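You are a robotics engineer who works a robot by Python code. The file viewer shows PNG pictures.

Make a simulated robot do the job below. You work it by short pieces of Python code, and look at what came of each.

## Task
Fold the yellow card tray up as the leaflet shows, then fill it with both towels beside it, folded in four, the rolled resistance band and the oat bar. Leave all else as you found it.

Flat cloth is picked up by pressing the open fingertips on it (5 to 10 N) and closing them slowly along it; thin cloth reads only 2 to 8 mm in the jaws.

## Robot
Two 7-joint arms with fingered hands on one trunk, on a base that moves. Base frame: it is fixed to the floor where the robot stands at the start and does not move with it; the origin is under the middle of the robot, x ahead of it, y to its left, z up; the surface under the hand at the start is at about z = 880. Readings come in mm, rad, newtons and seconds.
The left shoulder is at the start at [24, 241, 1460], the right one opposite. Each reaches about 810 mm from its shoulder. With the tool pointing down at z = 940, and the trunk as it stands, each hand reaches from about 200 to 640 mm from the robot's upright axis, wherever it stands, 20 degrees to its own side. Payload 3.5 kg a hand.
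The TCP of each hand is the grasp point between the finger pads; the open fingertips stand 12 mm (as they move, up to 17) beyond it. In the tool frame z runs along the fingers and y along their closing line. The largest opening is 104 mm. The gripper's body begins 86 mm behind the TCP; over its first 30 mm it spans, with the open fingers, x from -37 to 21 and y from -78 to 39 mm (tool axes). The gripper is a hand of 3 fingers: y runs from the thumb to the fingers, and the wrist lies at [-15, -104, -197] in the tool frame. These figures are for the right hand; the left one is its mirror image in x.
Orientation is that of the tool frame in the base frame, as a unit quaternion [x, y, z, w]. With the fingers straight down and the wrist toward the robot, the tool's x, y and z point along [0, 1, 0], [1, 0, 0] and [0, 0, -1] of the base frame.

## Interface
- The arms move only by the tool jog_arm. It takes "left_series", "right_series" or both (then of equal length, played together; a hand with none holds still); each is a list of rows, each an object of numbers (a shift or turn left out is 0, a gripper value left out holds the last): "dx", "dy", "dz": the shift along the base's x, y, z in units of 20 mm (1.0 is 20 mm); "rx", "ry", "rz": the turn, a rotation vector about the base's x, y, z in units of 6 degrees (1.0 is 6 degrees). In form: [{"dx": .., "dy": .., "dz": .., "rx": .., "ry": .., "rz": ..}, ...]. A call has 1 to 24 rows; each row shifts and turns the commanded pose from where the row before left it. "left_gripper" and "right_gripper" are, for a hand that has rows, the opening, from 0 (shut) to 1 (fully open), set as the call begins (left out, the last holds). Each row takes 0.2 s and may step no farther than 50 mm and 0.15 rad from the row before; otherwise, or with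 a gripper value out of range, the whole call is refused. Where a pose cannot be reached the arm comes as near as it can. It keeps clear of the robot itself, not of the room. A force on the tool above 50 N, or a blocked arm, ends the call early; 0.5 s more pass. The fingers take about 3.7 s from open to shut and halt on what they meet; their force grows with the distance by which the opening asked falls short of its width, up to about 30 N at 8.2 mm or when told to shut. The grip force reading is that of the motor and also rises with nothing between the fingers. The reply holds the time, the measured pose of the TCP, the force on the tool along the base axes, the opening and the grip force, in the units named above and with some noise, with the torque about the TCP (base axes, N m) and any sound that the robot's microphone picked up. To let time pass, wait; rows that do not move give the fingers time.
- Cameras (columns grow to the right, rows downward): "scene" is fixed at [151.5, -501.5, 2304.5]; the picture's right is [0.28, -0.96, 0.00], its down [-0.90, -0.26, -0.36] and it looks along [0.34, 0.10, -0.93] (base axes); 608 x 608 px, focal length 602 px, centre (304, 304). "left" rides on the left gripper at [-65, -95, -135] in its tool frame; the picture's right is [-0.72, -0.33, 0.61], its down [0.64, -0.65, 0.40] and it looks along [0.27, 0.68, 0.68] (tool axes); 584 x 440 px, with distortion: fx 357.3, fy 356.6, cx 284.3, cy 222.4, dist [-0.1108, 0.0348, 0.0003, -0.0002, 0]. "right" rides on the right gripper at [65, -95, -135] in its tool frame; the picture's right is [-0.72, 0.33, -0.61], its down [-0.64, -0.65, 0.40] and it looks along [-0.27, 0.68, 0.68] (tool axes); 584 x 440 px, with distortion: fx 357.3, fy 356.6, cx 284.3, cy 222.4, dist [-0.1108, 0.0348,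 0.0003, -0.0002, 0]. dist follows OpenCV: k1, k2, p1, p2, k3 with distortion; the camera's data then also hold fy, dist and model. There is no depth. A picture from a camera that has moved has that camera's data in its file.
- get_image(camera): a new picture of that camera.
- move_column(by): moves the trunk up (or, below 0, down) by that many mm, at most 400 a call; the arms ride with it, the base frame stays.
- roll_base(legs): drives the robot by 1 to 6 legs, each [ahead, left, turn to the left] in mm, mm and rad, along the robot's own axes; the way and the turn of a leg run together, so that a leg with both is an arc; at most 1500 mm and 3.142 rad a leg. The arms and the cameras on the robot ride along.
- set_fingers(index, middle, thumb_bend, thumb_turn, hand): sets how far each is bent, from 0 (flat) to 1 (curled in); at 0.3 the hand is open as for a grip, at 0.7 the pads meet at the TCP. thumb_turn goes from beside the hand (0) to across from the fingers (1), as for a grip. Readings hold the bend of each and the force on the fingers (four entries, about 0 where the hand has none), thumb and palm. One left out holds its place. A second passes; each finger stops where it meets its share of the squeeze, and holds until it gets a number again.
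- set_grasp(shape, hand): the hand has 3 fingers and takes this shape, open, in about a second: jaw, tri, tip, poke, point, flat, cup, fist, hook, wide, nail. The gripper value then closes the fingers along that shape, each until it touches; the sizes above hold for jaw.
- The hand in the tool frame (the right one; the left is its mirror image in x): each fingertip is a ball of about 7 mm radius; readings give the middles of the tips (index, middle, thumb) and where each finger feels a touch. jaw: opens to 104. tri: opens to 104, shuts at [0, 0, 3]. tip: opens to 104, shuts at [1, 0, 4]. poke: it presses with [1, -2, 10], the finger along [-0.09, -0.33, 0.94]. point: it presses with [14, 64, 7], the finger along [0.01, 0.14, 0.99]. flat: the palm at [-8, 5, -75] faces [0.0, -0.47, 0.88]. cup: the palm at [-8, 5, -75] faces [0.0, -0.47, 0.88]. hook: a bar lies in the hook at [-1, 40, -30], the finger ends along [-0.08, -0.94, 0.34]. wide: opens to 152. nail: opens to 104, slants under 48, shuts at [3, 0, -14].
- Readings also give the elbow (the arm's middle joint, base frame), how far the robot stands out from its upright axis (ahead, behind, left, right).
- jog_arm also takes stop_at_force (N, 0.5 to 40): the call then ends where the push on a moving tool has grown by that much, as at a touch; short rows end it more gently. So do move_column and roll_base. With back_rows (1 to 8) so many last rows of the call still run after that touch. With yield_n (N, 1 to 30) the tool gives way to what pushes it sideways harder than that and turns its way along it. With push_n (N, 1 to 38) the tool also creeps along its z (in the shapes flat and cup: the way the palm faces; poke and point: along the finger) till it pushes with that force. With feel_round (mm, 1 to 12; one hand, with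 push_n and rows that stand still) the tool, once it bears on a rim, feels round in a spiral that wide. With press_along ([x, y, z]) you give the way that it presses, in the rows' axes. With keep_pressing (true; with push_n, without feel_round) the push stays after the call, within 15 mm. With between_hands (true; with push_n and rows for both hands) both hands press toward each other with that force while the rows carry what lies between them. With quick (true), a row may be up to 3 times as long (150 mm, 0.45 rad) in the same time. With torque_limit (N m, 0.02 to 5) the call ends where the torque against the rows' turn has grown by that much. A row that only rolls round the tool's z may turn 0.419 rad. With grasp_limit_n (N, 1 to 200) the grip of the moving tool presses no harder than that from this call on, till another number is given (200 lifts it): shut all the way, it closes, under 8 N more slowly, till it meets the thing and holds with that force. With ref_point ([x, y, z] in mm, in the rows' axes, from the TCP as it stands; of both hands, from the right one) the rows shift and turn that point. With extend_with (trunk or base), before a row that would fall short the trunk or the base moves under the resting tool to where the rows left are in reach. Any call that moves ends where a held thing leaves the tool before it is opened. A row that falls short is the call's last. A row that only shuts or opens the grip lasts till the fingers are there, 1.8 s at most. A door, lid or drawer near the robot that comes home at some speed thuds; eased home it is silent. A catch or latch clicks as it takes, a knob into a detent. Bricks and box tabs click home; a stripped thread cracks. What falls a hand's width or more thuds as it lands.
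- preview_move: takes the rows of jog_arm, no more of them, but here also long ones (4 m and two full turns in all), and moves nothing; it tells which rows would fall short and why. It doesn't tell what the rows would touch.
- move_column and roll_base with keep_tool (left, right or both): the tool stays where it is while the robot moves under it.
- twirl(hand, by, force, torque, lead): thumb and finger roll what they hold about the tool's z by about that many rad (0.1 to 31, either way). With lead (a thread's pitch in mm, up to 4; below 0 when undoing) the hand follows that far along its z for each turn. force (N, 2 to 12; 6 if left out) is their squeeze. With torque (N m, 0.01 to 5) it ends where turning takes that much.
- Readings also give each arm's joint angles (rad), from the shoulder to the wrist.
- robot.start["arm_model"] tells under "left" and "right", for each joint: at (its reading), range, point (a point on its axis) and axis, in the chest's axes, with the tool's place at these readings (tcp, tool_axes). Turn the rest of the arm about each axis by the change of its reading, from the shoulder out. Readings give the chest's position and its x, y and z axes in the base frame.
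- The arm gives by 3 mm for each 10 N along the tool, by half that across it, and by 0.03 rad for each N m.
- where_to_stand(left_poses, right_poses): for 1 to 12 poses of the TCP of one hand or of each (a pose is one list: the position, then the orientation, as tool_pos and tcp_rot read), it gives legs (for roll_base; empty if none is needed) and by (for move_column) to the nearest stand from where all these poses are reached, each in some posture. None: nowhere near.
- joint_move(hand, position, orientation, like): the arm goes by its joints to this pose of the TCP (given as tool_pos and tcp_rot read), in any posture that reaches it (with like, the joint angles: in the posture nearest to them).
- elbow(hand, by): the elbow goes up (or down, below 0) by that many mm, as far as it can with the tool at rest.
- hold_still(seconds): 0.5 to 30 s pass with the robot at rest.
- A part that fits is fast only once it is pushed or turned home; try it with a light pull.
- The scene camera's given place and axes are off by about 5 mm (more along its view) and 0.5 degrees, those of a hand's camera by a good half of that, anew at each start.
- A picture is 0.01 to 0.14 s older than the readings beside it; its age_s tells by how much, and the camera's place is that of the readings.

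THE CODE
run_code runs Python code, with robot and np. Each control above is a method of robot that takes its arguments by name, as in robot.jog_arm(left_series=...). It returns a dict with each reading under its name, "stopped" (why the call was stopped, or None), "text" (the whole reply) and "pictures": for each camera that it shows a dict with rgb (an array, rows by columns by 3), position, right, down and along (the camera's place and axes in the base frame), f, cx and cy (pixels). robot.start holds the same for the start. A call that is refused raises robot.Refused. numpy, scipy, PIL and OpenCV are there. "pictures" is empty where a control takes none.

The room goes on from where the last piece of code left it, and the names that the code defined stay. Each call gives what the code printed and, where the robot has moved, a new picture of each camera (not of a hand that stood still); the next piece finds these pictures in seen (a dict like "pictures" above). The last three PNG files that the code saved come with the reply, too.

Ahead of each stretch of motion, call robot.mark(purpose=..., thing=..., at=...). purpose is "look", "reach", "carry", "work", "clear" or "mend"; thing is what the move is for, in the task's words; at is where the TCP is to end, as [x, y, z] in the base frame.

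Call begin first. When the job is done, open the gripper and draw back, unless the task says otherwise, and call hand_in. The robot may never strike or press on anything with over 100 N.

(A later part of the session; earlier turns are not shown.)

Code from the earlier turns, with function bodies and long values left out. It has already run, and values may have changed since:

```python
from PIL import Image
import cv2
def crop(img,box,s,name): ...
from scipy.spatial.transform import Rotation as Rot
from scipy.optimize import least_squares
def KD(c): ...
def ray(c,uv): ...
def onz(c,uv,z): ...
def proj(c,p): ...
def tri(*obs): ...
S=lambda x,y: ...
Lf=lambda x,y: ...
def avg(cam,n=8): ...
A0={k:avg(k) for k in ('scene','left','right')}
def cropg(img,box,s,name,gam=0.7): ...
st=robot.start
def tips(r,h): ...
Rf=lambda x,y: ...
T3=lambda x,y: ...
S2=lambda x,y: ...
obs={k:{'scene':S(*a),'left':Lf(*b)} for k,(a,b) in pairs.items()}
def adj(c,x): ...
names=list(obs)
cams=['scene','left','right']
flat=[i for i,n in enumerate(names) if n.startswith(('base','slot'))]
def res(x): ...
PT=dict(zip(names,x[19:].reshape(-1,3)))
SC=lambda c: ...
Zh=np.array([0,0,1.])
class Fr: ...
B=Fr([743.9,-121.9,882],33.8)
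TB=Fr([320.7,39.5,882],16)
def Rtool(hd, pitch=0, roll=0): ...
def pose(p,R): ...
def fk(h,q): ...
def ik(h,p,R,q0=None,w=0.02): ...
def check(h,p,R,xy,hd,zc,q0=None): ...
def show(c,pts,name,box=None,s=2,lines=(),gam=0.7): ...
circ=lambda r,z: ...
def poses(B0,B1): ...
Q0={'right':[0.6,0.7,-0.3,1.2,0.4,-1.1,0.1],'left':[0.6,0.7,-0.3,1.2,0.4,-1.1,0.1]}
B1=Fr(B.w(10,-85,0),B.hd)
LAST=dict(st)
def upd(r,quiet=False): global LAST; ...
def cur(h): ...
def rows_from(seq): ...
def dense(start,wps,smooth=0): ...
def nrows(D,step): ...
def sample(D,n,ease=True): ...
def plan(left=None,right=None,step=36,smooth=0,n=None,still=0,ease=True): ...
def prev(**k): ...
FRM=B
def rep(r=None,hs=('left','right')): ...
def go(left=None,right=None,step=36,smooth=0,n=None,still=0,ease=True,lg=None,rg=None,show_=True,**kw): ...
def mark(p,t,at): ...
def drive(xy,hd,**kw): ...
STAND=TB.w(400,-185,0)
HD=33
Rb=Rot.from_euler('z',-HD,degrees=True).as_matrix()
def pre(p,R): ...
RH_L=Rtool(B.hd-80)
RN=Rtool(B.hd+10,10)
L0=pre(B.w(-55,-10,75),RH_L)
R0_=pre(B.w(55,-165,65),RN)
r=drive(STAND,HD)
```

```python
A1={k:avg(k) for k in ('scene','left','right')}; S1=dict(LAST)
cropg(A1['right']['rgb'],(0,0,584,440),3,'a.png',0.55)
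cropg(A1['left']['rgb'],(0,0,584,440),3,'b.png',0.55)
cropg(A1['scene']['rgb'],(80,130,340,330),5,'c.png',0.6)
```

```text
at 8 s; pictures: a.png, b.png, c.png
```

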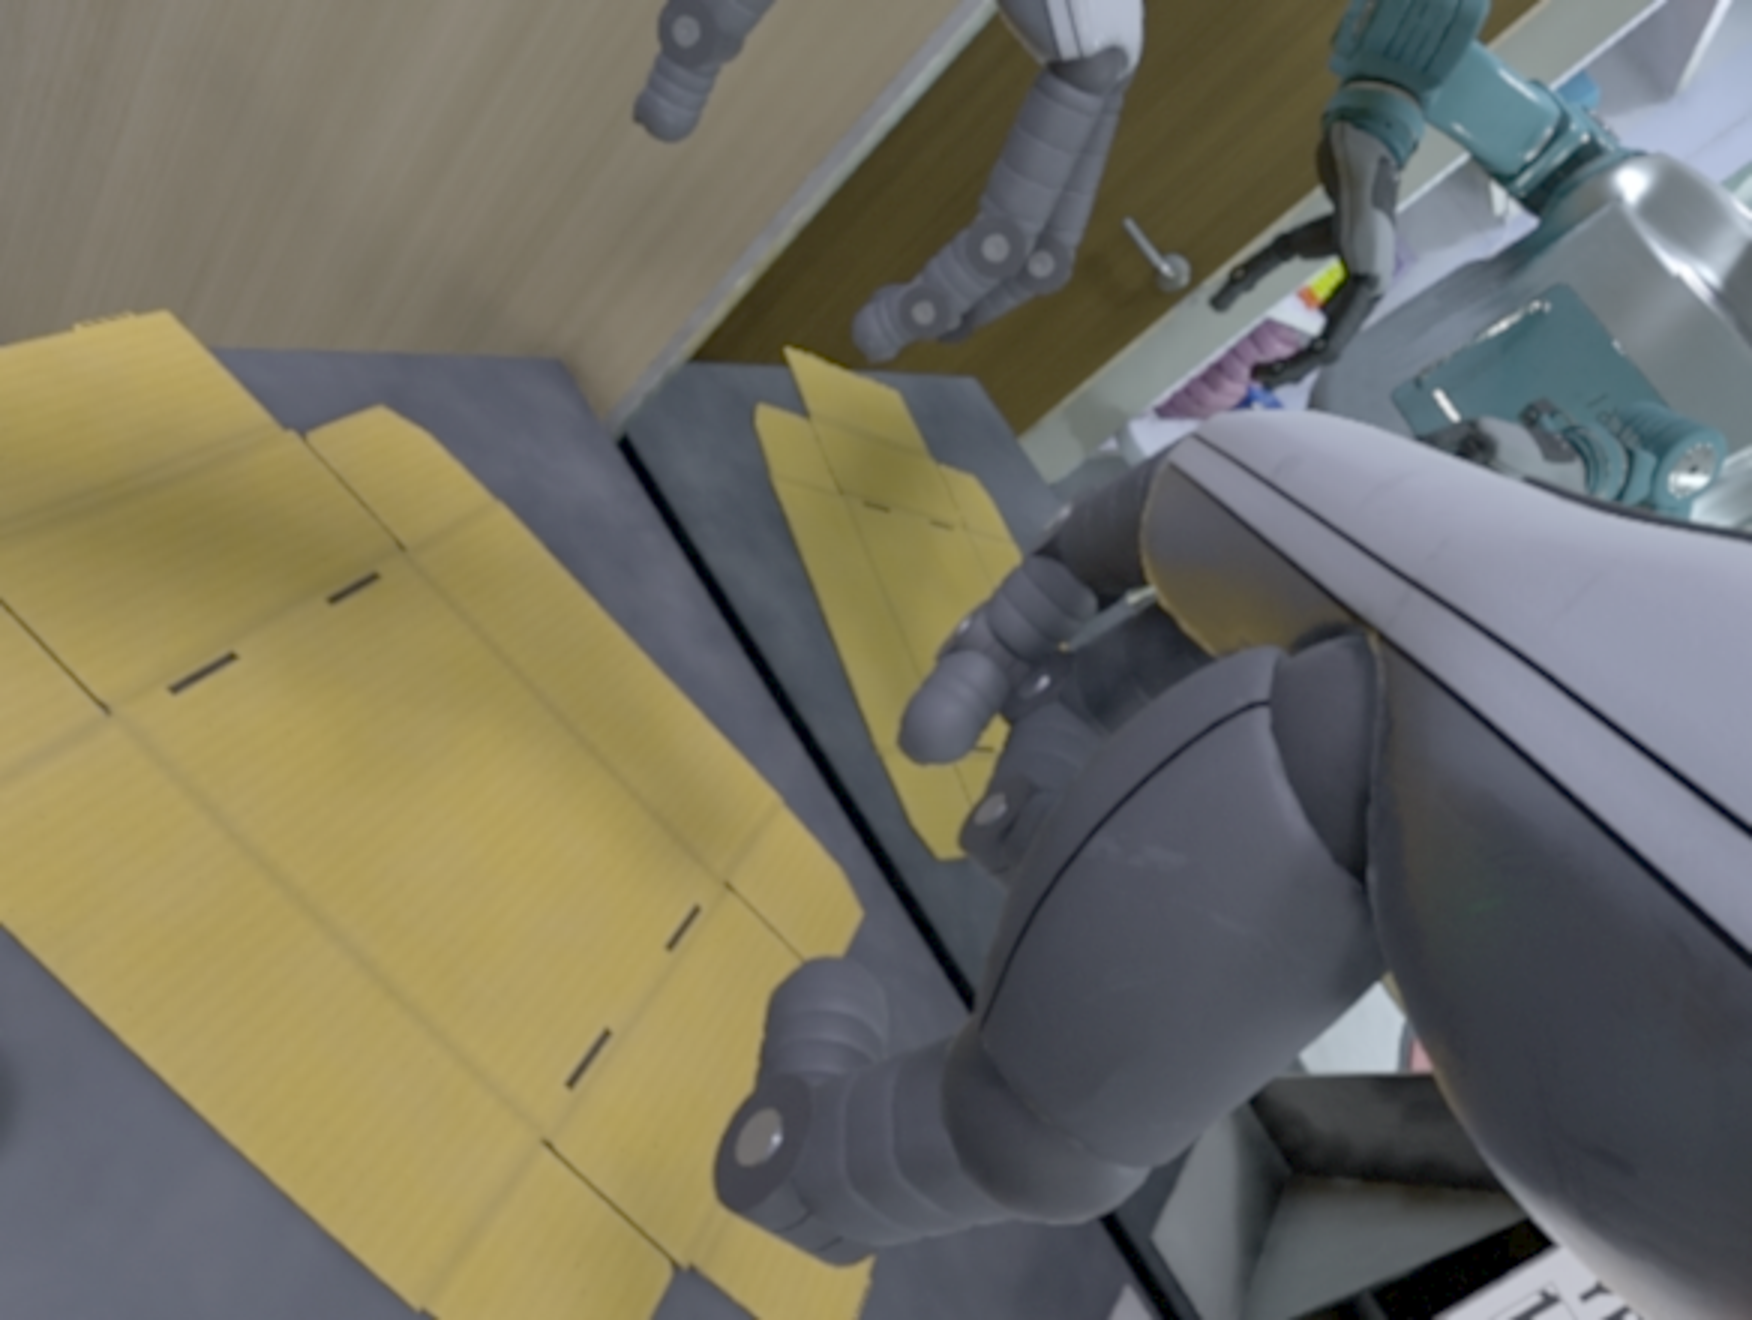

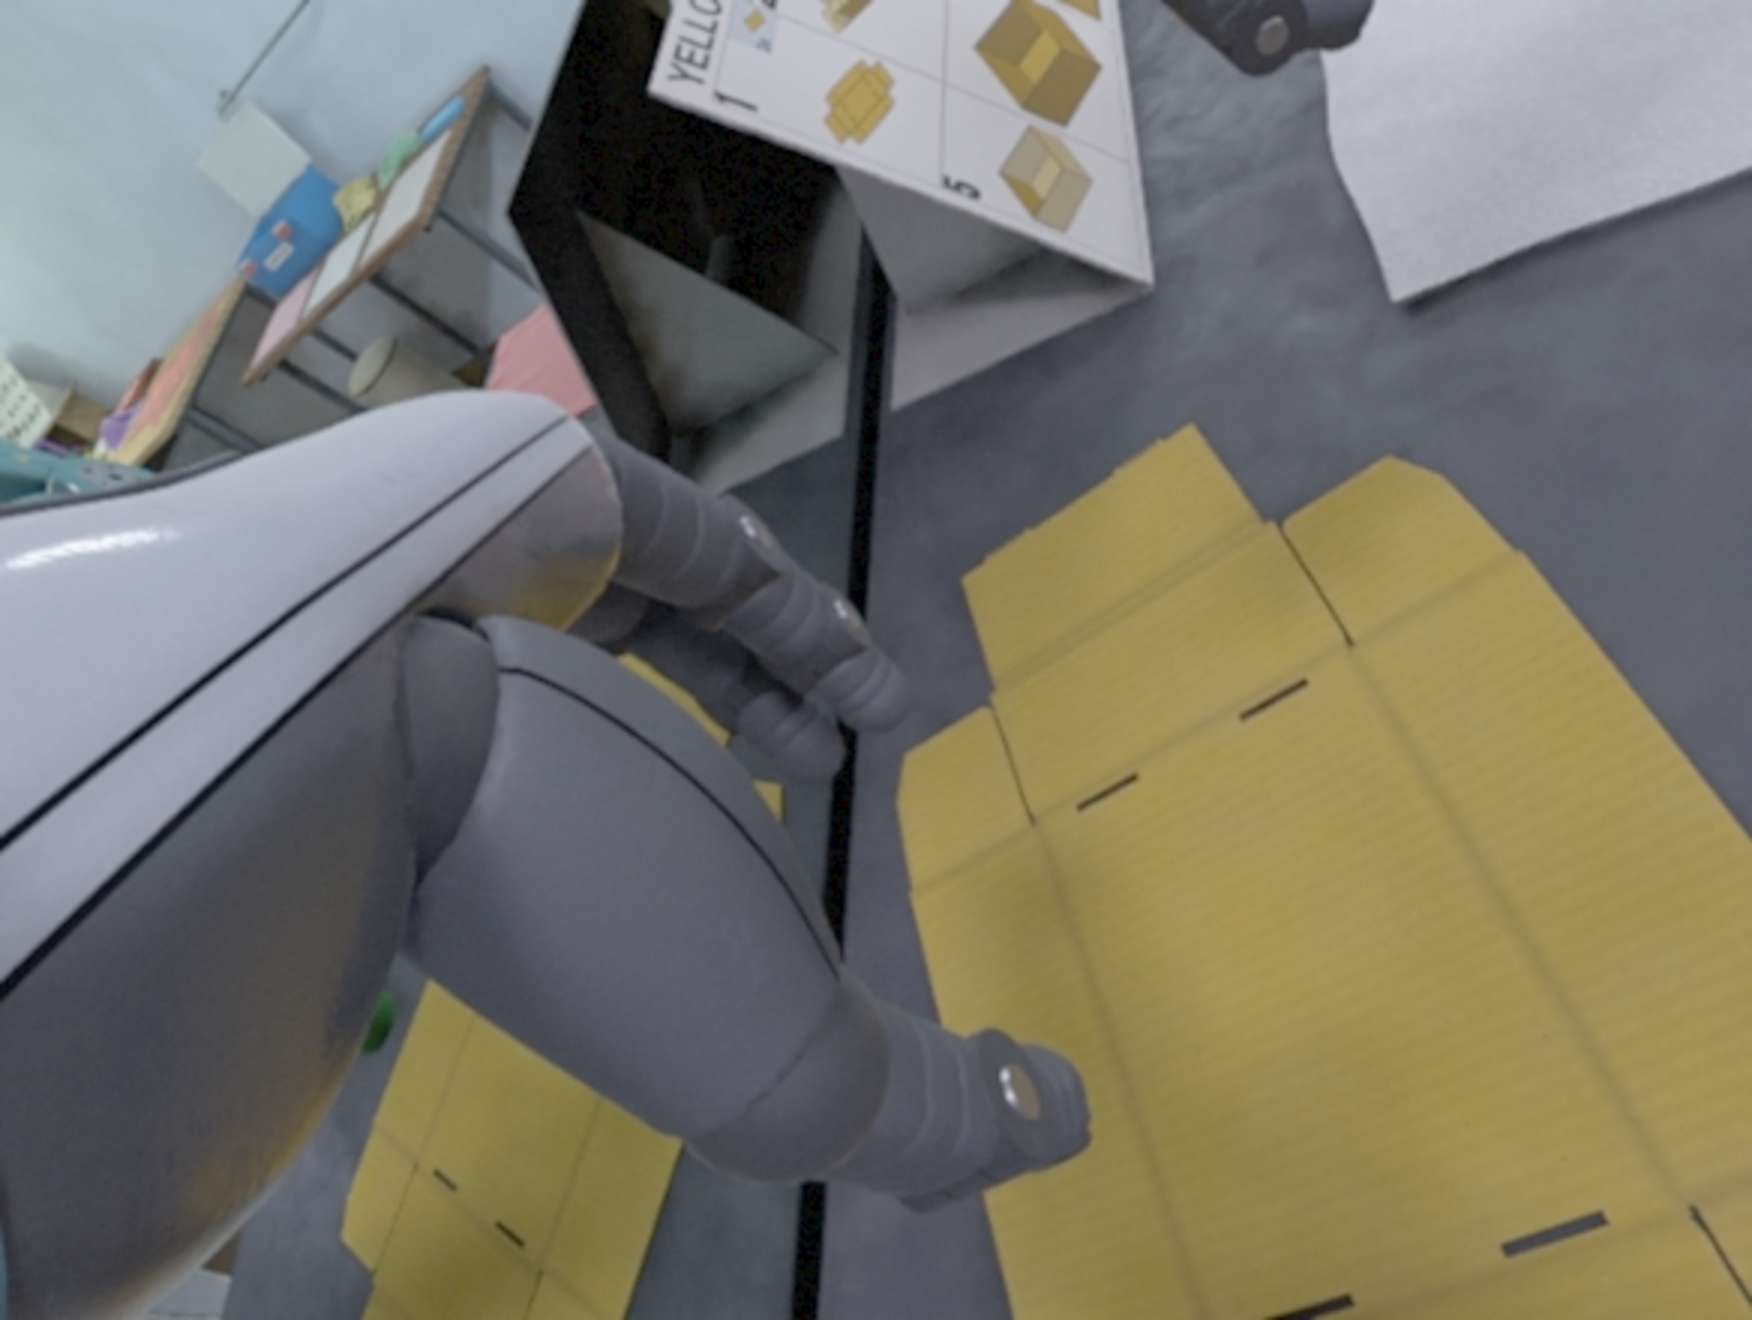

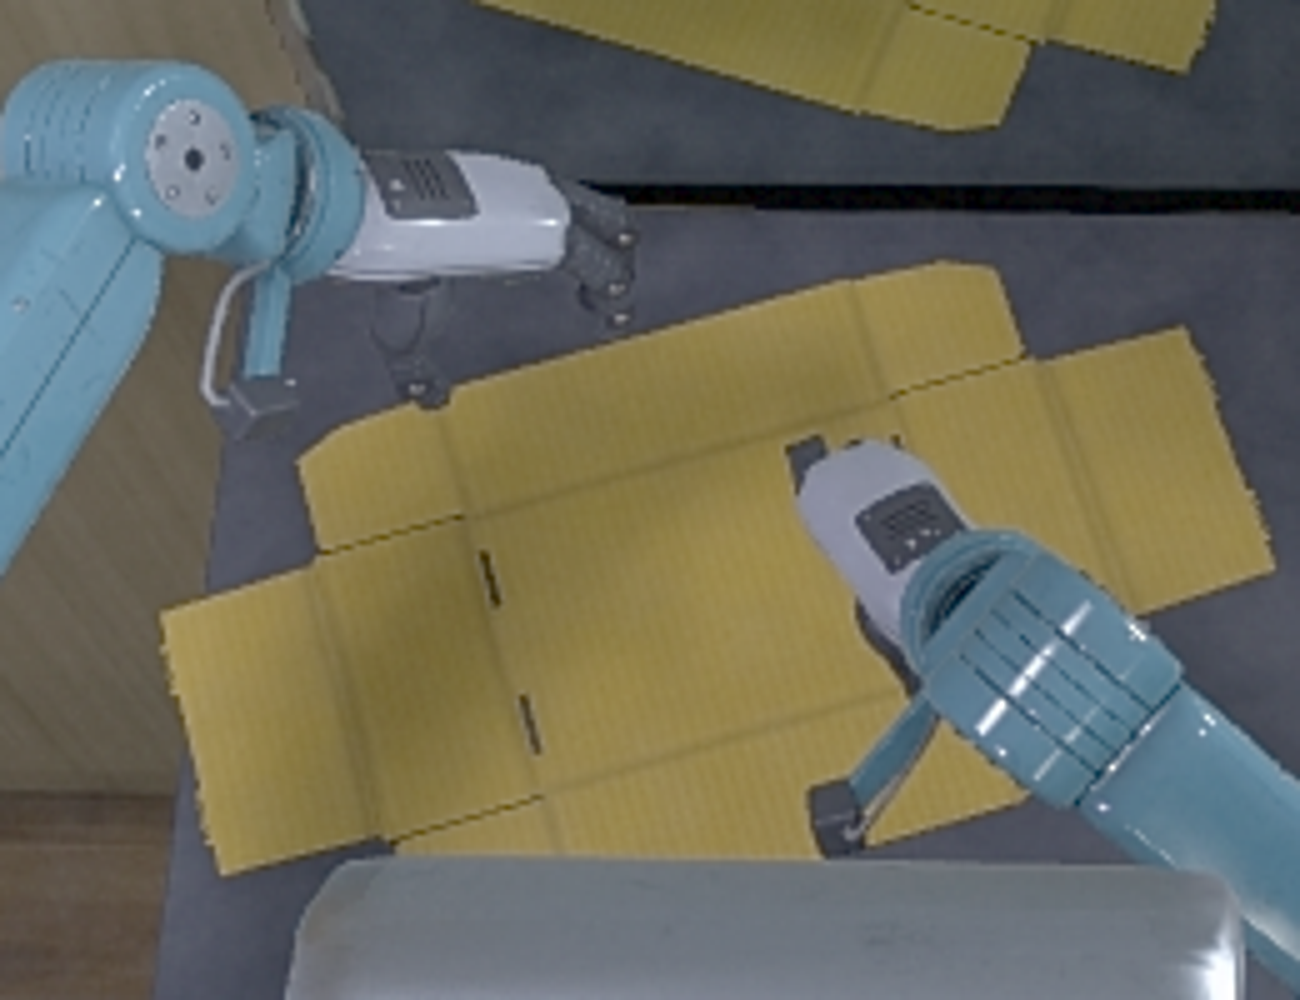

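```python
def hadj(c,x):
    # x in the camera's own axes
    M=np.stack([c['right'],c['down'],c['along']],1); return adj(c,np.r_[M@x[:3],M@x[3:6]])
views={'scene':A0['scene'],'left':A0['left'],'right':A0['right'],'left1':A1['left'],'right1':A1['right']}
for k,v in {'base LF':(405,548),'base LN':(108,712),'base RF':(727,885),'base RN':(545,1142),'slotLF':(354,588),'slotLN':(203,672),'slotRF':(683,927),'slotRN':(589,1058),'Lend F':(166,309),'ear LF tip':(383,405),'ear RF':(863,912),'wall LF':(499,503),'wall RF':(782,803),'wall RN':(421,1312)}.items(): obs[k]['right1']=T3(*v)
for k,v in {'base RF':(1034,823),'base RN':(1351,644),'base LN':(1694,1209),'slotRF':(1108,792),'slotRN':(1274,699),'slotLN':(1554,1234),'Rend F':(962,579),'Rend N':(1191,423),'ear RN':(1390,456),'ear RF':(904,755),'wall RN':(1521,550),'wall RF':(910,890),'leaf TL':(648,91),'leaf BL':(1154,284)}.items(): obs[k]['left1']=T3(*v)
def vc(v,x):
    if v=='scene': return adj(views[v],x[:6])
    c=hadj(views[v],x[6:12] if v.startswith('left') else x[12:18])
    if v.endswith('1'):
        c=dict(c); c['position']=c['position']+[x[19],x[20],0]
    return c
tipobs=[('left',st,0,T3(835,628)),('left',st,1,T3(778,683)),('right',st,0,T3(908,634)),('right',st,1,T3(966,688))]
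def res(x):
    cs={v:vc(v,x) for v in views}; pts=x[21:].reshape(-1,3); r=[]
    for n,p in zip(names,pts):
        for c,uv in obs[n].items(): r+=list((proj(cs[c],p)[0]-uv)/0.5)
    r+=list(x[0:3]/5)+list(x[3:6]/0.009)
    for i in(1,2): r+=list(x[6*i:6*i+3]/2.5)+list(x[6*i+3:6*i+6]/0.005)
    r+=list((pts[flat,2]-x[18])/0.2)+[(x[18]-882)/6,x[19]/2,x[20]/2]
    for h,s_,i,uv in tipobs: r+=list((proj(cs[h],tips(s_,h)[i])[0]-uv)/2.5)
    return np.array(r)
sol=least_squares(res,np.r_[np.zeros(18),882,0,0,np.array([PT[n] for n in names]).ravel()],x_scale='jac'); x=sol.x
for i,c in enumerate(cams): print(c,x[6*i:6*i+3],np.degrees(x[6*i+3:6*i+6]).round(2).tolist())
print(x[18:21],sol.cost)
PT=dict(zip(names,x[21:].reshape(-1,3)))
for n in names: print(n,B.l(PT[n]))
XS=x[:6].copy(); XH={'left':x[6:12].copy(),'right':x[12:18].copy()}
def CAM(k,c): return adj(c,XS) if k=='scene' else hadj(c,XH[k])
```

```text
scene [-3.8  0.2 -2.9] [-0.36, 0.4, -0.02]
left [-3.1  1.6  4.6] [0.08, -0.25, -0.16]
right [-3.5  0.2  0.4] [-0.06, 0.05, 0.02]
[885.1  -0.3   0.6] 23.336690611607334
base LF [-118.    87.5    3.1]
base LN [-118.2  -79.8    3.1]
base RF [115.4  86.4   3.1]
base RN [115.5 -79.6   3. ]
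Lend F [-279.6   79.4    3.9]
Lend N [-280.1  -72.3    2.7]
ear LF tip [-192.9  145.9    3.4]
ear LN tip [-193.8 -138.1    3.9]
ear RF [190.7 145.4   3.5]
ear RN [ 190.1 -137.9    3.2]
wall LN [-116.9 -155.6    1.8]
wall RN [ 114.  -155.4    2.9]
wall LF [-115.8  164.3    1. ]
wall RF [115.2 162.6   2.2]
band top [ -55.  -210.7   50.4]
Rend F [277.3  79.8   3.8]
Rend N [276.9 -71.5   4. ]
slotRN [110.3 -39.6   3.1]
slotRF [110.1  46.6   3.1]
slotLN [-113.1  -39.5    3.1]
slotLF [-112.8   47.     3.1]
table FL [-370.3 -257.7   -7.9]
leaf TL [431.8  47.3 266. ]
leaf BL [386.1 -96.    4.3]
at 8 s; pictures: none, as the robot has not moved
```

```python
B=Fr(B.w(-1.3,3.5,0),33.8); FRM=B
mark('reach','yellow card tray',B.w(55,-165,65))
r=upd(robot.elbow(hand='right',by=90)); rep(r); print(r['right_joint angles'])
r=upd(robot.move_column(by=-225)); rep(r); print(r['chest position'],r['chest axes'],r['robot x, y, heading'])
```

```text
left t 8.9 pos [-54.3 -13.7 299.2] F [0.  0.  0.2] gap 65.2 grip 0.1 ff [0.1, 0.0, 0.1, 0.1, 0.0, 0.0] elb [ 41.7  31.  508. ]
right t 8.9 pos [  57.1 -168.9  290.3] F [0.5 0.4 0.7] gap 41.2 grip 0.1 ff [0.0, 0.0, 0.1, 0.0, 0.0, 0.0] elb [720.6 120.3 385. ]
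[0.7, 0.609, -1.094, 2.306, 0.204, -1.574, 1.079]
left t 12.2 pos [-54.3 -13.6  75.3] F [ 0.1 -0.1  0.4] gap 65.2 grip 0.0 ff [0.0, 0.1, 0.0, 0.0, 0.0, 0.0] elb [ 39.5  38.  213. ]
right t 12.2 pos [  57.  -169.1   66.8] F [0.9 0.2 0.2] gap 41.2 grip 0.0 ff [0.0, 0.0, 0.0, 0.1, 0.0, 0.0] elb [681.4  67.1  85. ]
[283.8, -381.0, 1236.4] [[0.8321, 0.5448, -0.1041], [-0.5478, 0.8366, 0.0001], [0.0871, 0.057, 0.9946]] [253.1, -398.0, 0.578]
at 12 s; pictures: scene, right, left
```

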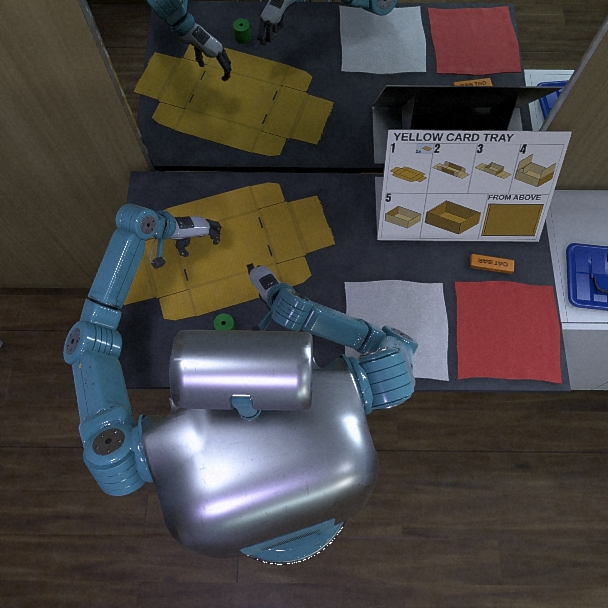

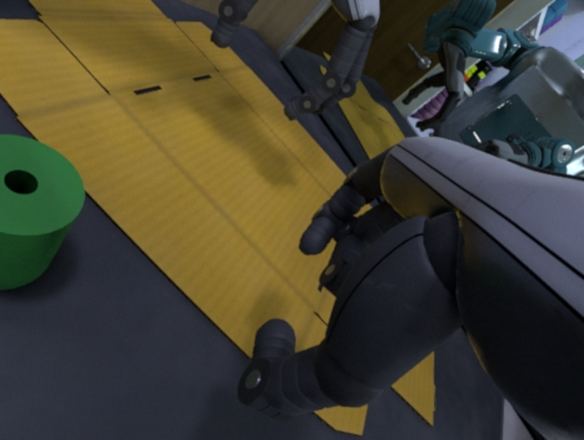

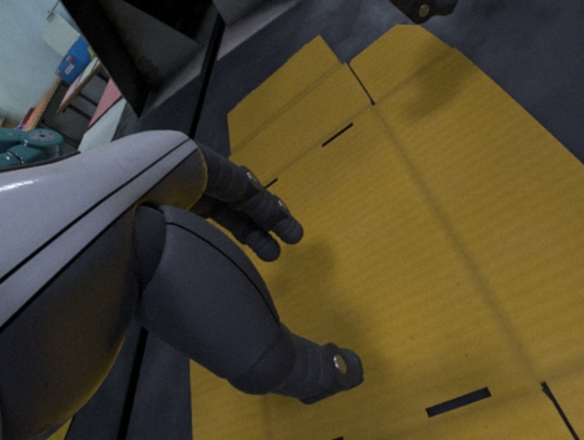

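```python
A2={k:avg(k) for k in ('scene','left','right')}; S2_=dict(LAST)
def ontool(c,s_,h,uv,xx):
    o,d=ray(c,uv); R=Rot.from_quat(s_[h+'_tcp_rot']).as_matrix(); o=(o-s_[h+'_tool_pos'])@R; d=d@R; return o+d*(xx-o[0])/d[0]
c=CAM('right',A1['right'])
for n,uv,xx in [('thumb tip',(828,1015),0.6),('IP pin',(758,1137),10),('index tip',(940,722),0.8),('DIP pin',(963,630),8)]: print(n,ontool(c,S1,'right',T3(*uv),xx))
# left-hand fingers seen from the side
for n,uv,xx in [('L thumb IP',(685,32),-10),('L thumb tip',(667,113),-.4),('L PIP',(995,247),-14),('L DIP',(924,314),-13),('L tip',(880,335),-5.9)]: print(n,ontool(c,S1,'left',T3(*uv),xx))
cl=CAM('left',A2['left'])
for n,uv,xx in [('R thumb IP',(424,11),10)]: print(n,ontool(cl,S2_,'right',uv,xx))
show(cl,tips(S2_,'right'),'a.png',(360,0,500,60),10,gam=0.5)
show(CAM('right',A2['right']),tips(S2_,'right'),'b.png',(100,200,400,440),5,[[B.w(-115,-159.5,3),B.w(115,-159.5,3)],[B.w(-115,-83.3,3),B.w(115,-83.3,3)]],gam=0.5)
```

```text
thumb tip [  0.6 -28.6 -13.7]
IP pin [ 10.  -53.1 -26.1]
index tip [  0.8  30.  -12.5]
DIP pin [  8.   42.1 -21.1]
L thumb IP [-10.  -46.5 -19.6]
L thumb tip [ -0.4 -40.4   2.2]
L PIP [-14.   43.7 -37.8]
L DIP [-13.   43.3 -12.2]
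L tip [-5.9 39.7  3.2]
R thumb IP [ 10.   43.7 -19.9]
at 12 s; pictures: a.png, b.png
```

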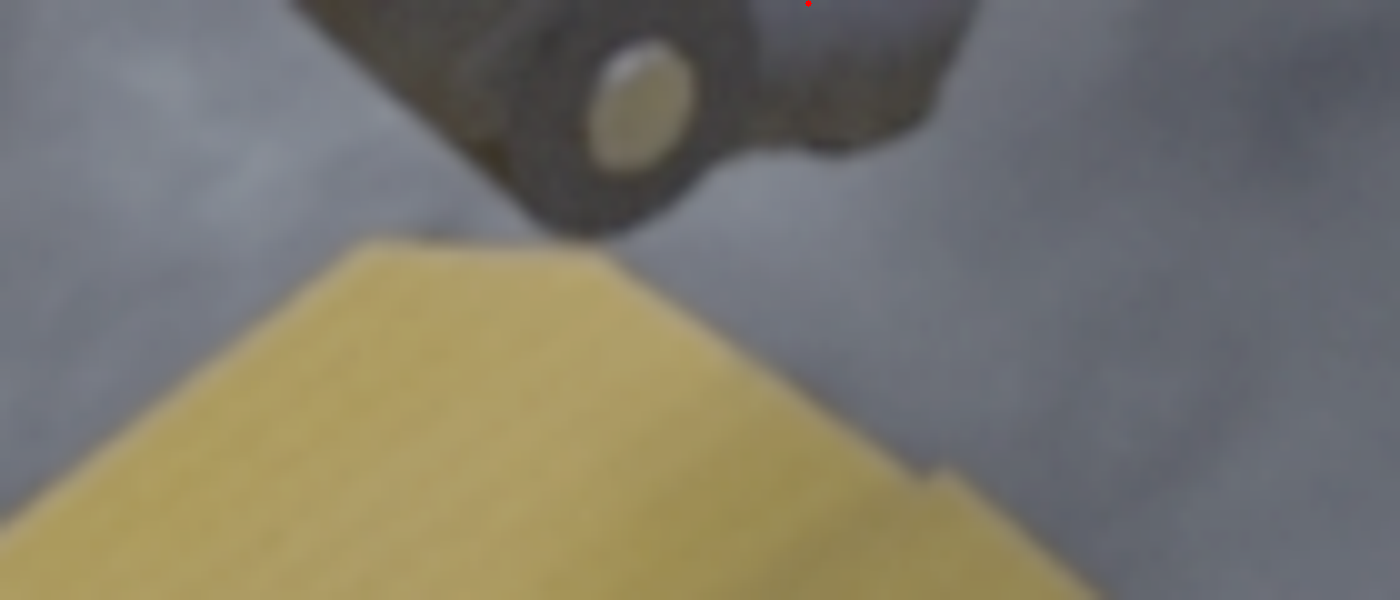

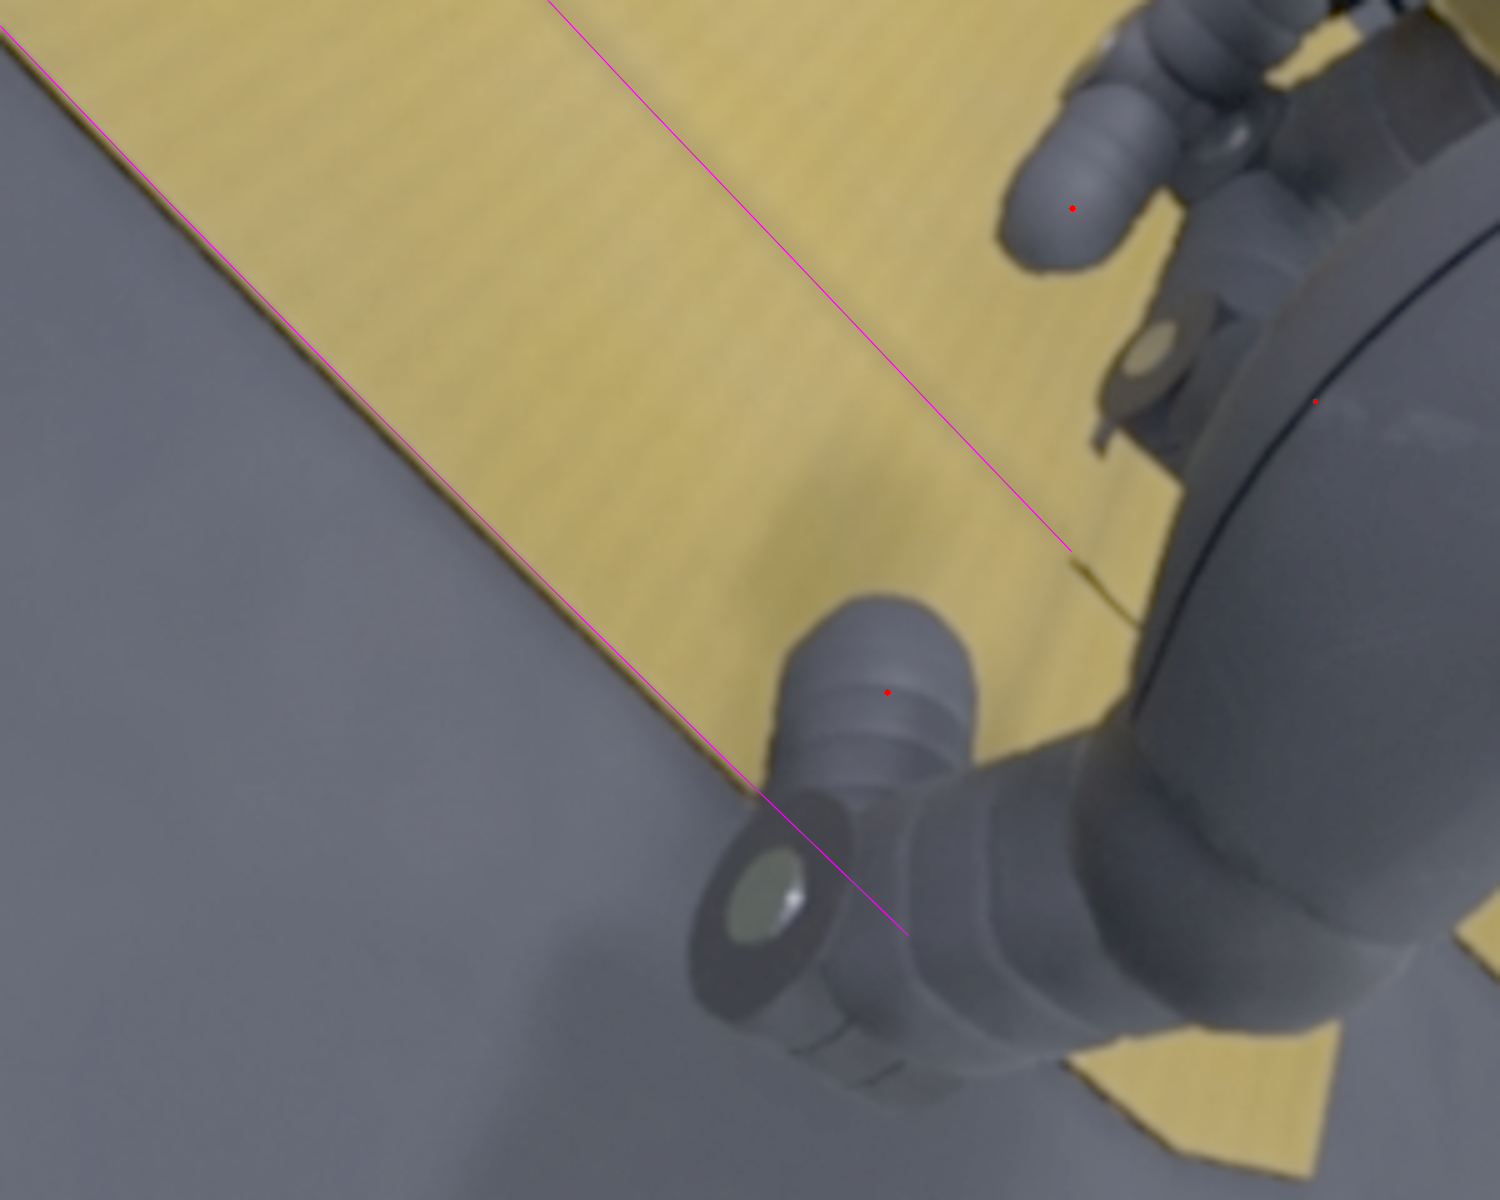

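```python
mark('reach','yellow card tray',B.w(-55,0,14))
r=upd(robot.elbow(hand='right',by=70)); rep(r,['right'])
RN=Rtool(B.hd+5,6)
r=go(left=[(B.w(-55,-2,24),RH_L)],right=[(B.w(55,-144,12),RN)],step=20)
def touch(h,d,dist=25,f=3,step=2.0,**kw):
    p,R=cur(h); d=np.array(d,float); n=int(np.ceil(dist/step))
    return go(**{h:[(p+d*dist,R)]},n=min(n,24),ease=False,stop_at_force=f,**kw)
mark('work','yellow card tray',B.w(-55,0,14))
r=touch('left',-Zh,18,3)
print(B.l(tips(LAST,'left')))
r=upd(robot.jog_arm(left_series=[{'dx':0.}]*6,push_n=12,keep_pressing=True)); rep(r); print(B.l(tips(LAST,'left')))
r=touch('right',-Zh,22,3)
print(B.l(tips(LAST,'right')))
```

```text
right t 13.4 pos [  57.1 -168.8   66.4] F [1.1 0.5 0.2] gap 41.2 grip 0.0 ff [0.0, 0.0, 0.0, 0.0, 0.0, 0.1] elb [716.4 145.5 153. ]
  > left joints allow a turn about the tool's z of: [0.349, -2.618]
  > right joints allow a turn about the tool's z of: [0.873, -4.363]
left t 14.6 pos [-55.3  -2.5  22.8] F [-0.  -0.2  0.5] gap 65.2 grip 0.1 ff [0.0, 0.0, 0.0, 0.0, 0.0, 0.0] elb [ 54.   37.9 201. ]
right t 14.6 pos [  55.1 -144.    10.6] F [ 0.8 -0.2  0.5] gap 41.2 grip 0.0 ff [0.0, 0.0, 0.1, 0.0, 0.0, 0.0] elb [702.2 136.  138. ]
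STOP stopped in row 8 (left hand): the force on the tool changed by as much as was asked; the commanded pose now lies on the row's line, as far along as the tool got
  > left joints allow a turn about the tool's z of: [0.349, -2.618]
  > stopped in row 8 (left hand): the force on the tool changed by as much as was asked; the commanded pose now lies on the row's line, as far along as the tool got
left t 16.7 pos [-54.6  -2.3  12.1] F [-0.2 -0.2  0.8] gap 65.2 grip 0.0 ff [0.0, 0.3, 0.1, 0.0, 0.0, 0.0] elb [ 57.9  36.8 198. ]
[[-14.6  -0.7   8.3]
 [-18.2  15.9   8. ]
 [-95.  -10.4   9.2]]
  > left joints allow a turn about the tool's z of: [0.349, -2.618]
left t 18.4 pos [-54.2  -2.   11.6] F [-1.8 -1.7 12.5] gap 63.8 grip 0.0 ff [0.0, 8.0, 0.0, 0.0, 4.4, 0.0] elb [ 59.1  37.5 198. ]
right t 18.4 pos [  55.1 -145.    11.4] F [ 0.6 -0.3  0.7] gap 41.2 grip 0.0 ff [0.0, 0.0, 0.0, 0.0, 0.0, 0.0] elb [702.2 136.  138. ]
[[-14.   -0.5   9. ]
 [-17.8  16.1   7.7]
 [-94.6  -9.9   8.5]]
STOP stopped in row 11 (right hand): the force on the tool changed by as much as was asked; the commanded pose now lies on the row's line, as far along as the tool got
  > right joints allow a turn about the tool's z of: [0.698, -4.363]
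  > stopped in row 11 (right hand): the force on the tool changed by as much as was asked; the commanded pose now lies on the row's line, as far along as the tool got
right t 21.1 pos [  55.  -144.9   -5.5] F [0.6 0.1 0.8] gap 41.2 grip 0.0 ff [0.0, 0.0, 0.0, 0.0, 0.2, 0.0] elb [704.7 130.1 134. ]
[[  51.9 -118.3   11.6]
 [  63.9 -152.2   40.7]
 [  57.1 -174.9    6.2]]
at 21 s; pictures: scene, right, left
```

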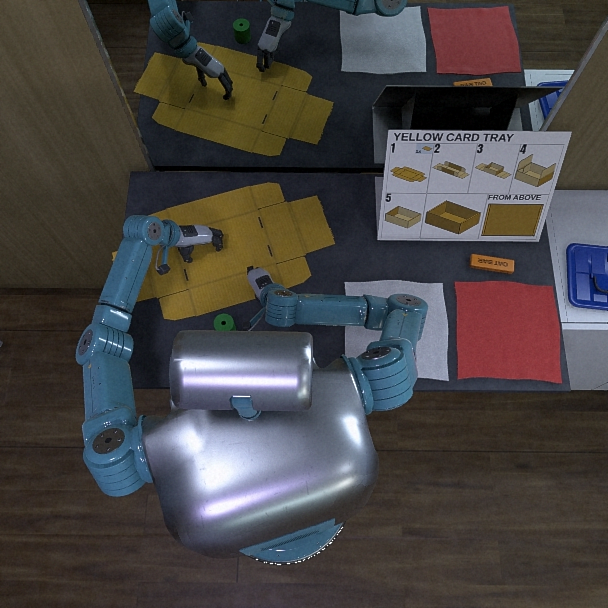

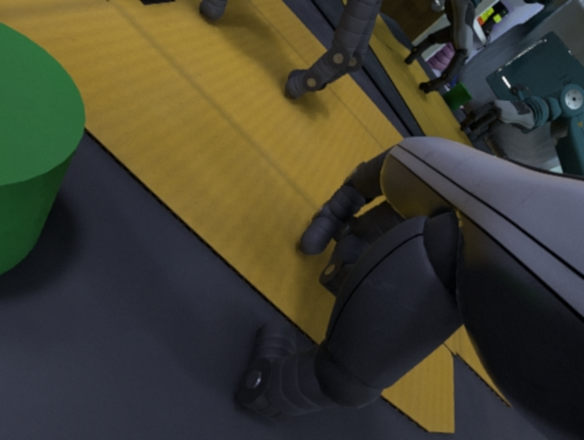

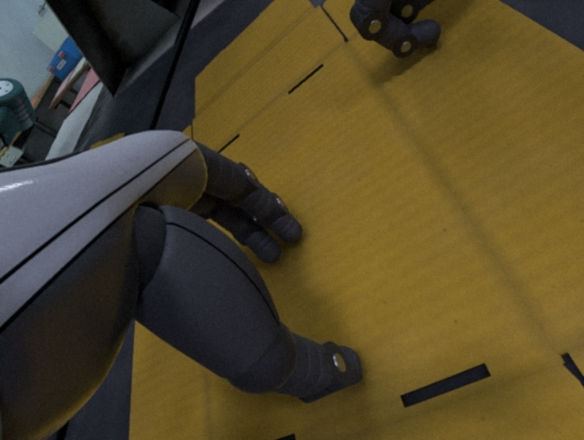

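```python
mark('work','near long wall of the tray',B.w(55,-127,-5))
p,R=cur('right')
r=go(right=[(p+B.v*18,R)],n=9,ease=False,still=2,push_n=3,press_along=[0,0,-1],stop_at_force=7)
rep(r,['left']); print(B.l(tips(LAST,'right'))); print(r['text'])
c=avg('right',4); show(CAM('right',c),tips(LAST,'right'),'b.png',(150,220,400,440),5,[[B.w(-115,-159.5,1),B.w(115,-159.5,1)],[B.w(-115,-83.3,1),B.w(115,-83.3,1)]],gam=0.5)
```

```text
STOP stopped in row 8 (right hand): the force on the tool changed by as much as was asked; the commanded pose now lies on the row's line, as far along as the tool got
  > right joints allow a turn about the tool's z of: [1.047, -4.189]
  > stopped in row 8 (right hand): the force on the tool changed by as much as was asked; the commanded pose now lies on the row's line, as far along as the tool got
right t 23.2 pos [  53.9 -133.2   -5.8] F [ 0.3 -1.4  1.5] gap 41.2 grip 0.1 ff [0.0, 0.0, 0.0, 0.0, 2.7, 0.1] elb [700.4 133.4 135. ]
STOP stopped in row 8 (right hand): the force on the tool changed by as much as was asked; the commanded pose now lies on the row's line, as far along as the tool got
  > right joints allow a turn about the tool's z of: [1.047, -4.189]
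  > stopped in row 8 (right hand): the force on the tool changed by as much as was asked; the commanded pose now lies on the row's line, as far along as the tool got
left t 23.2 pos [-53.2  -1.7  12. ] F [ 1.1  0.4 11.8] gap 64.1 grip 0.1 ff [0.1, 4.2, 0.0, 0.0, 7.1, 0.0] elb [ 59.4  38.4 198. ]
[[  50.9 -106.6   11.2]
 [  62.9 -140.3   40.4]
 [  55.3 -164.     5.8]]
clock: 23.2
left_tool_pos: [715.1, -75.6, 894.0]
left_tcp_rot: [0.927, 0.375, 0.003, 0.003]
left_ft_force: [0.9, -0.7, 11.8]
left_still pressing with: 12
left_ft_torque: [0.06, 0.13, 0.08]
left_finger_gap: 64.1
left_grip_force: 0.1
left_shape: jaw
left_bend: [0.45, 0.45, 0.45, 0.99]
left_finger forces: [0.1, 4.2, 0.0, 0.0, 7.1, 0.0]
left_fingertips: [[-5.6, 39.8, 2.9], [10.8, 39.3, 4.3], [0.0, -39.9, 2.8]]
left_touch: [-, [8.1, 39.5, 12.3], [-4.1, -44.2, 10.8]]
left_joint angles: [1.079, 0.148, -0.85, 1.005, 1.225, -1.229, -0.857]
left_elbow: [374.0, -7.0, 1080.0]
right_tool_pos: [665.4, -237.8, 876.2]
right_tcp_rot: [0.431, 0.901, 0.045, 0.018]
right_ft_force: [-1.0, -1.0, 1.5]
right_ft_torque: [0.1, 0.11, 0.05]
right_finger_gap: 41.2
right_grip_force: 0.1
right_shape: nail
right_bend: [0.64, 0.93, 0.42, 1.0]
right_finger forces: [0.0, 0.0, 0.0, 0.0, 2.7, 0.1]
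right_fingertips: [[0.8, 28.3, -14.3], [-8.0, -3.4, -46.8], [1.4, -29.5, -14.5]]
right_touch: [-, -, [-2.6, -28.1, -7.0]]
right_joint angles: [0.698, 0.552, -1.141, 2.124, 0.112, -1.494, 1.136]
right_elbow: [642.0, -597.0, 1017.0]
right joints allow a turn about the tool's z of: [1.047, -4.189]
trunk travel left (down, up): [-330.0, 424.0]
robot x, y, heading: [253.2, -398.0, 0.578]
stands out: [620.0, 240.0, 340.0, 450.0]
chest position: [283.0, -381.4, 1236.4]
chest axes: [[0.8321, 0.5449, -0.1033], [-0.5478, 0.8366, 0.0], [0.0864, 0.0566, 0.9946]]
stopped in row 8 (right hand): the force on the tool changed by as much as was asked; the commanded pose now lies on the row's line, as far along as the tool got
at 23 s; pictures: scene, right, b.png
```

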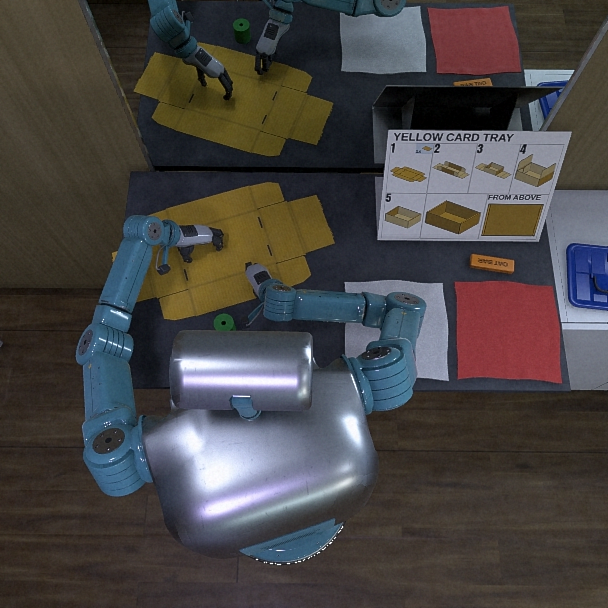

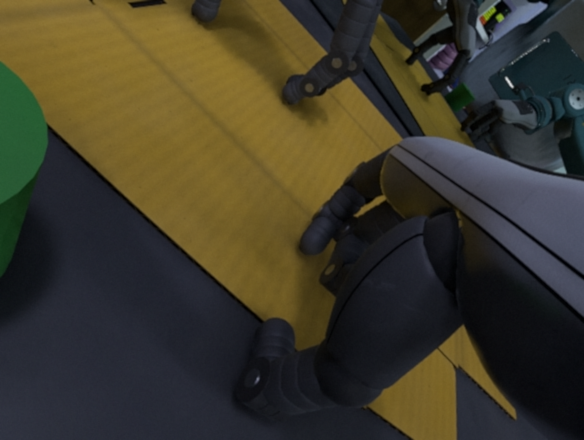

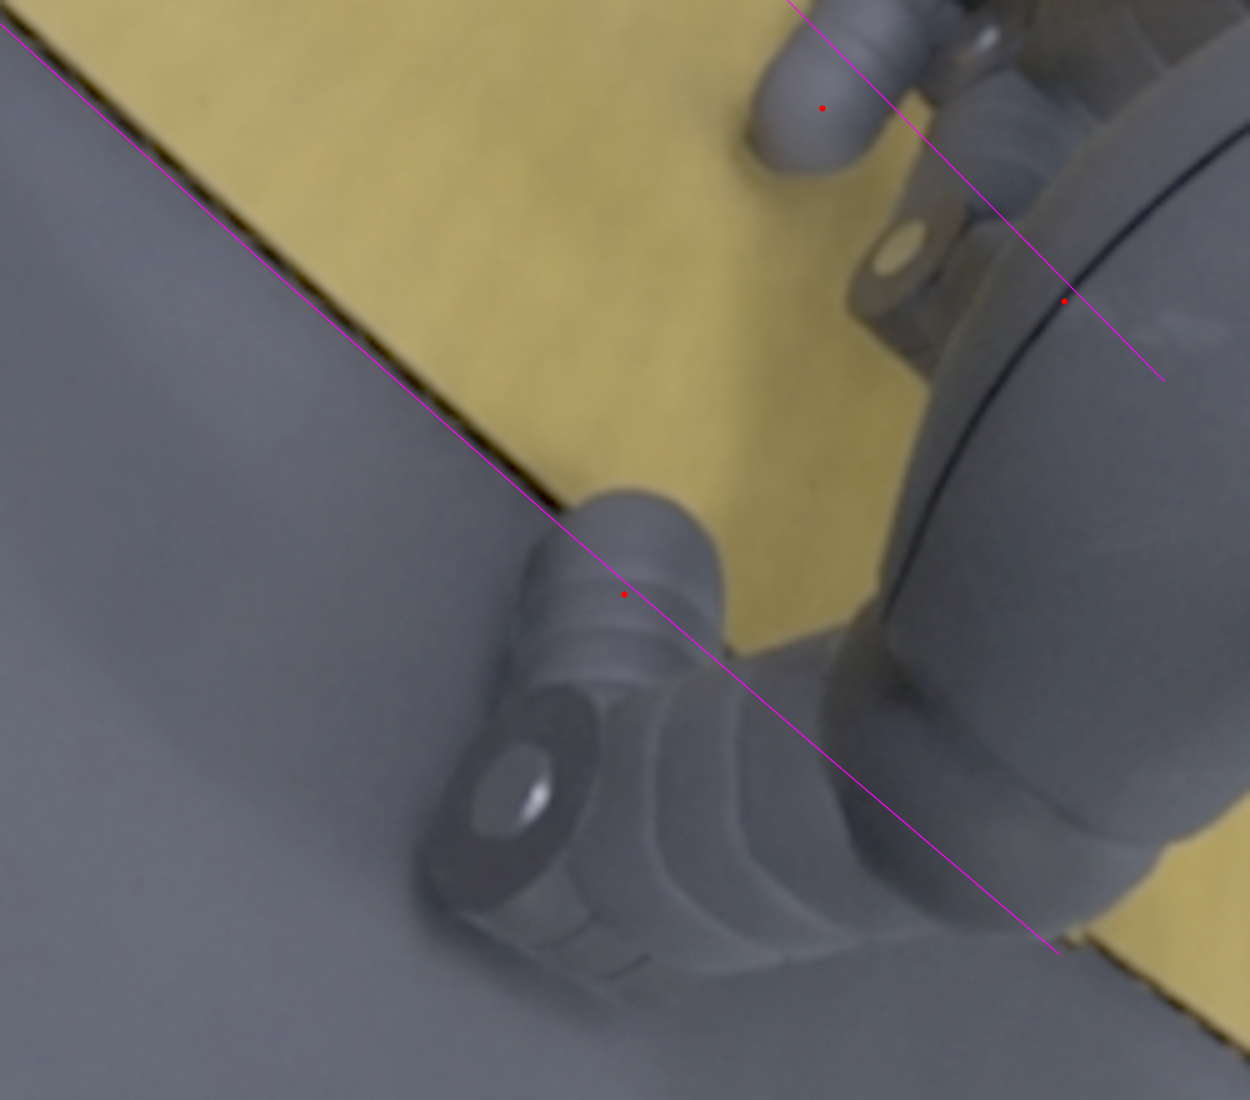

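```python
cl=CAM('left',avg('left',16)); cr=CAM('right',avg('right',16))
def virt(c,target,up,fov_mm,name,N=900,marks=(),gam=0.45):
    o=c['position']; a=np.array(target)-o; D=np.linalg.norm(a); a/=D; r_=np.cross(a,up); r_/=np.linalg.norm(r_); d_=np.cross(a,r_)
    g=(np.arange(N)-N/2)*fov_mm/N; X,Y=np.meshgrid(g,g); Pw=np.array(target)+X[...,None]*r_+Y[...,None]*d_
    uv=proj(c,Pw.reshape(-1,3)).reshape(N,N,2).astype(np.float32)
    im=cv2.remap((255*(c['rgb']/255.)**gam).astype(np.uint8),uv[...,0],uv[...,1],cv2.INTER_CUBIC)
    for m in marks:
        m=np.array(m)-o; m=m*D/(m@a); cv2.circle(im,(int(m@r_*N/fov_mm+N/2),int(m@d_*N/fov_mm+N/2)),3,(255,0,0),-1)
    Image.fromarray(im).save(name); print(name,'view dir',(a@B.M).round(2).tolist(),D)
t=tips(LAST,'right'); virt(cl,t[0],Zh,60,'a.png',marks=t)
t=tips(LAST,'left'); virt(cr,t[0],Zh,60,'b.png',marks=t); virt(cr,t[2],Zh,60,'c.png',marks=t)
```

```text
a.png view dir [0.8, -0.12, -0.58] 230.36066769809864
b.png view dir [-0.04, 0.91, -0.4] 268.9674177903865
c.png view dir [-0.33, 0.86, -0.39] 276.08942049790613
at 23 s; pictures: a.png, b.png, c.png
```

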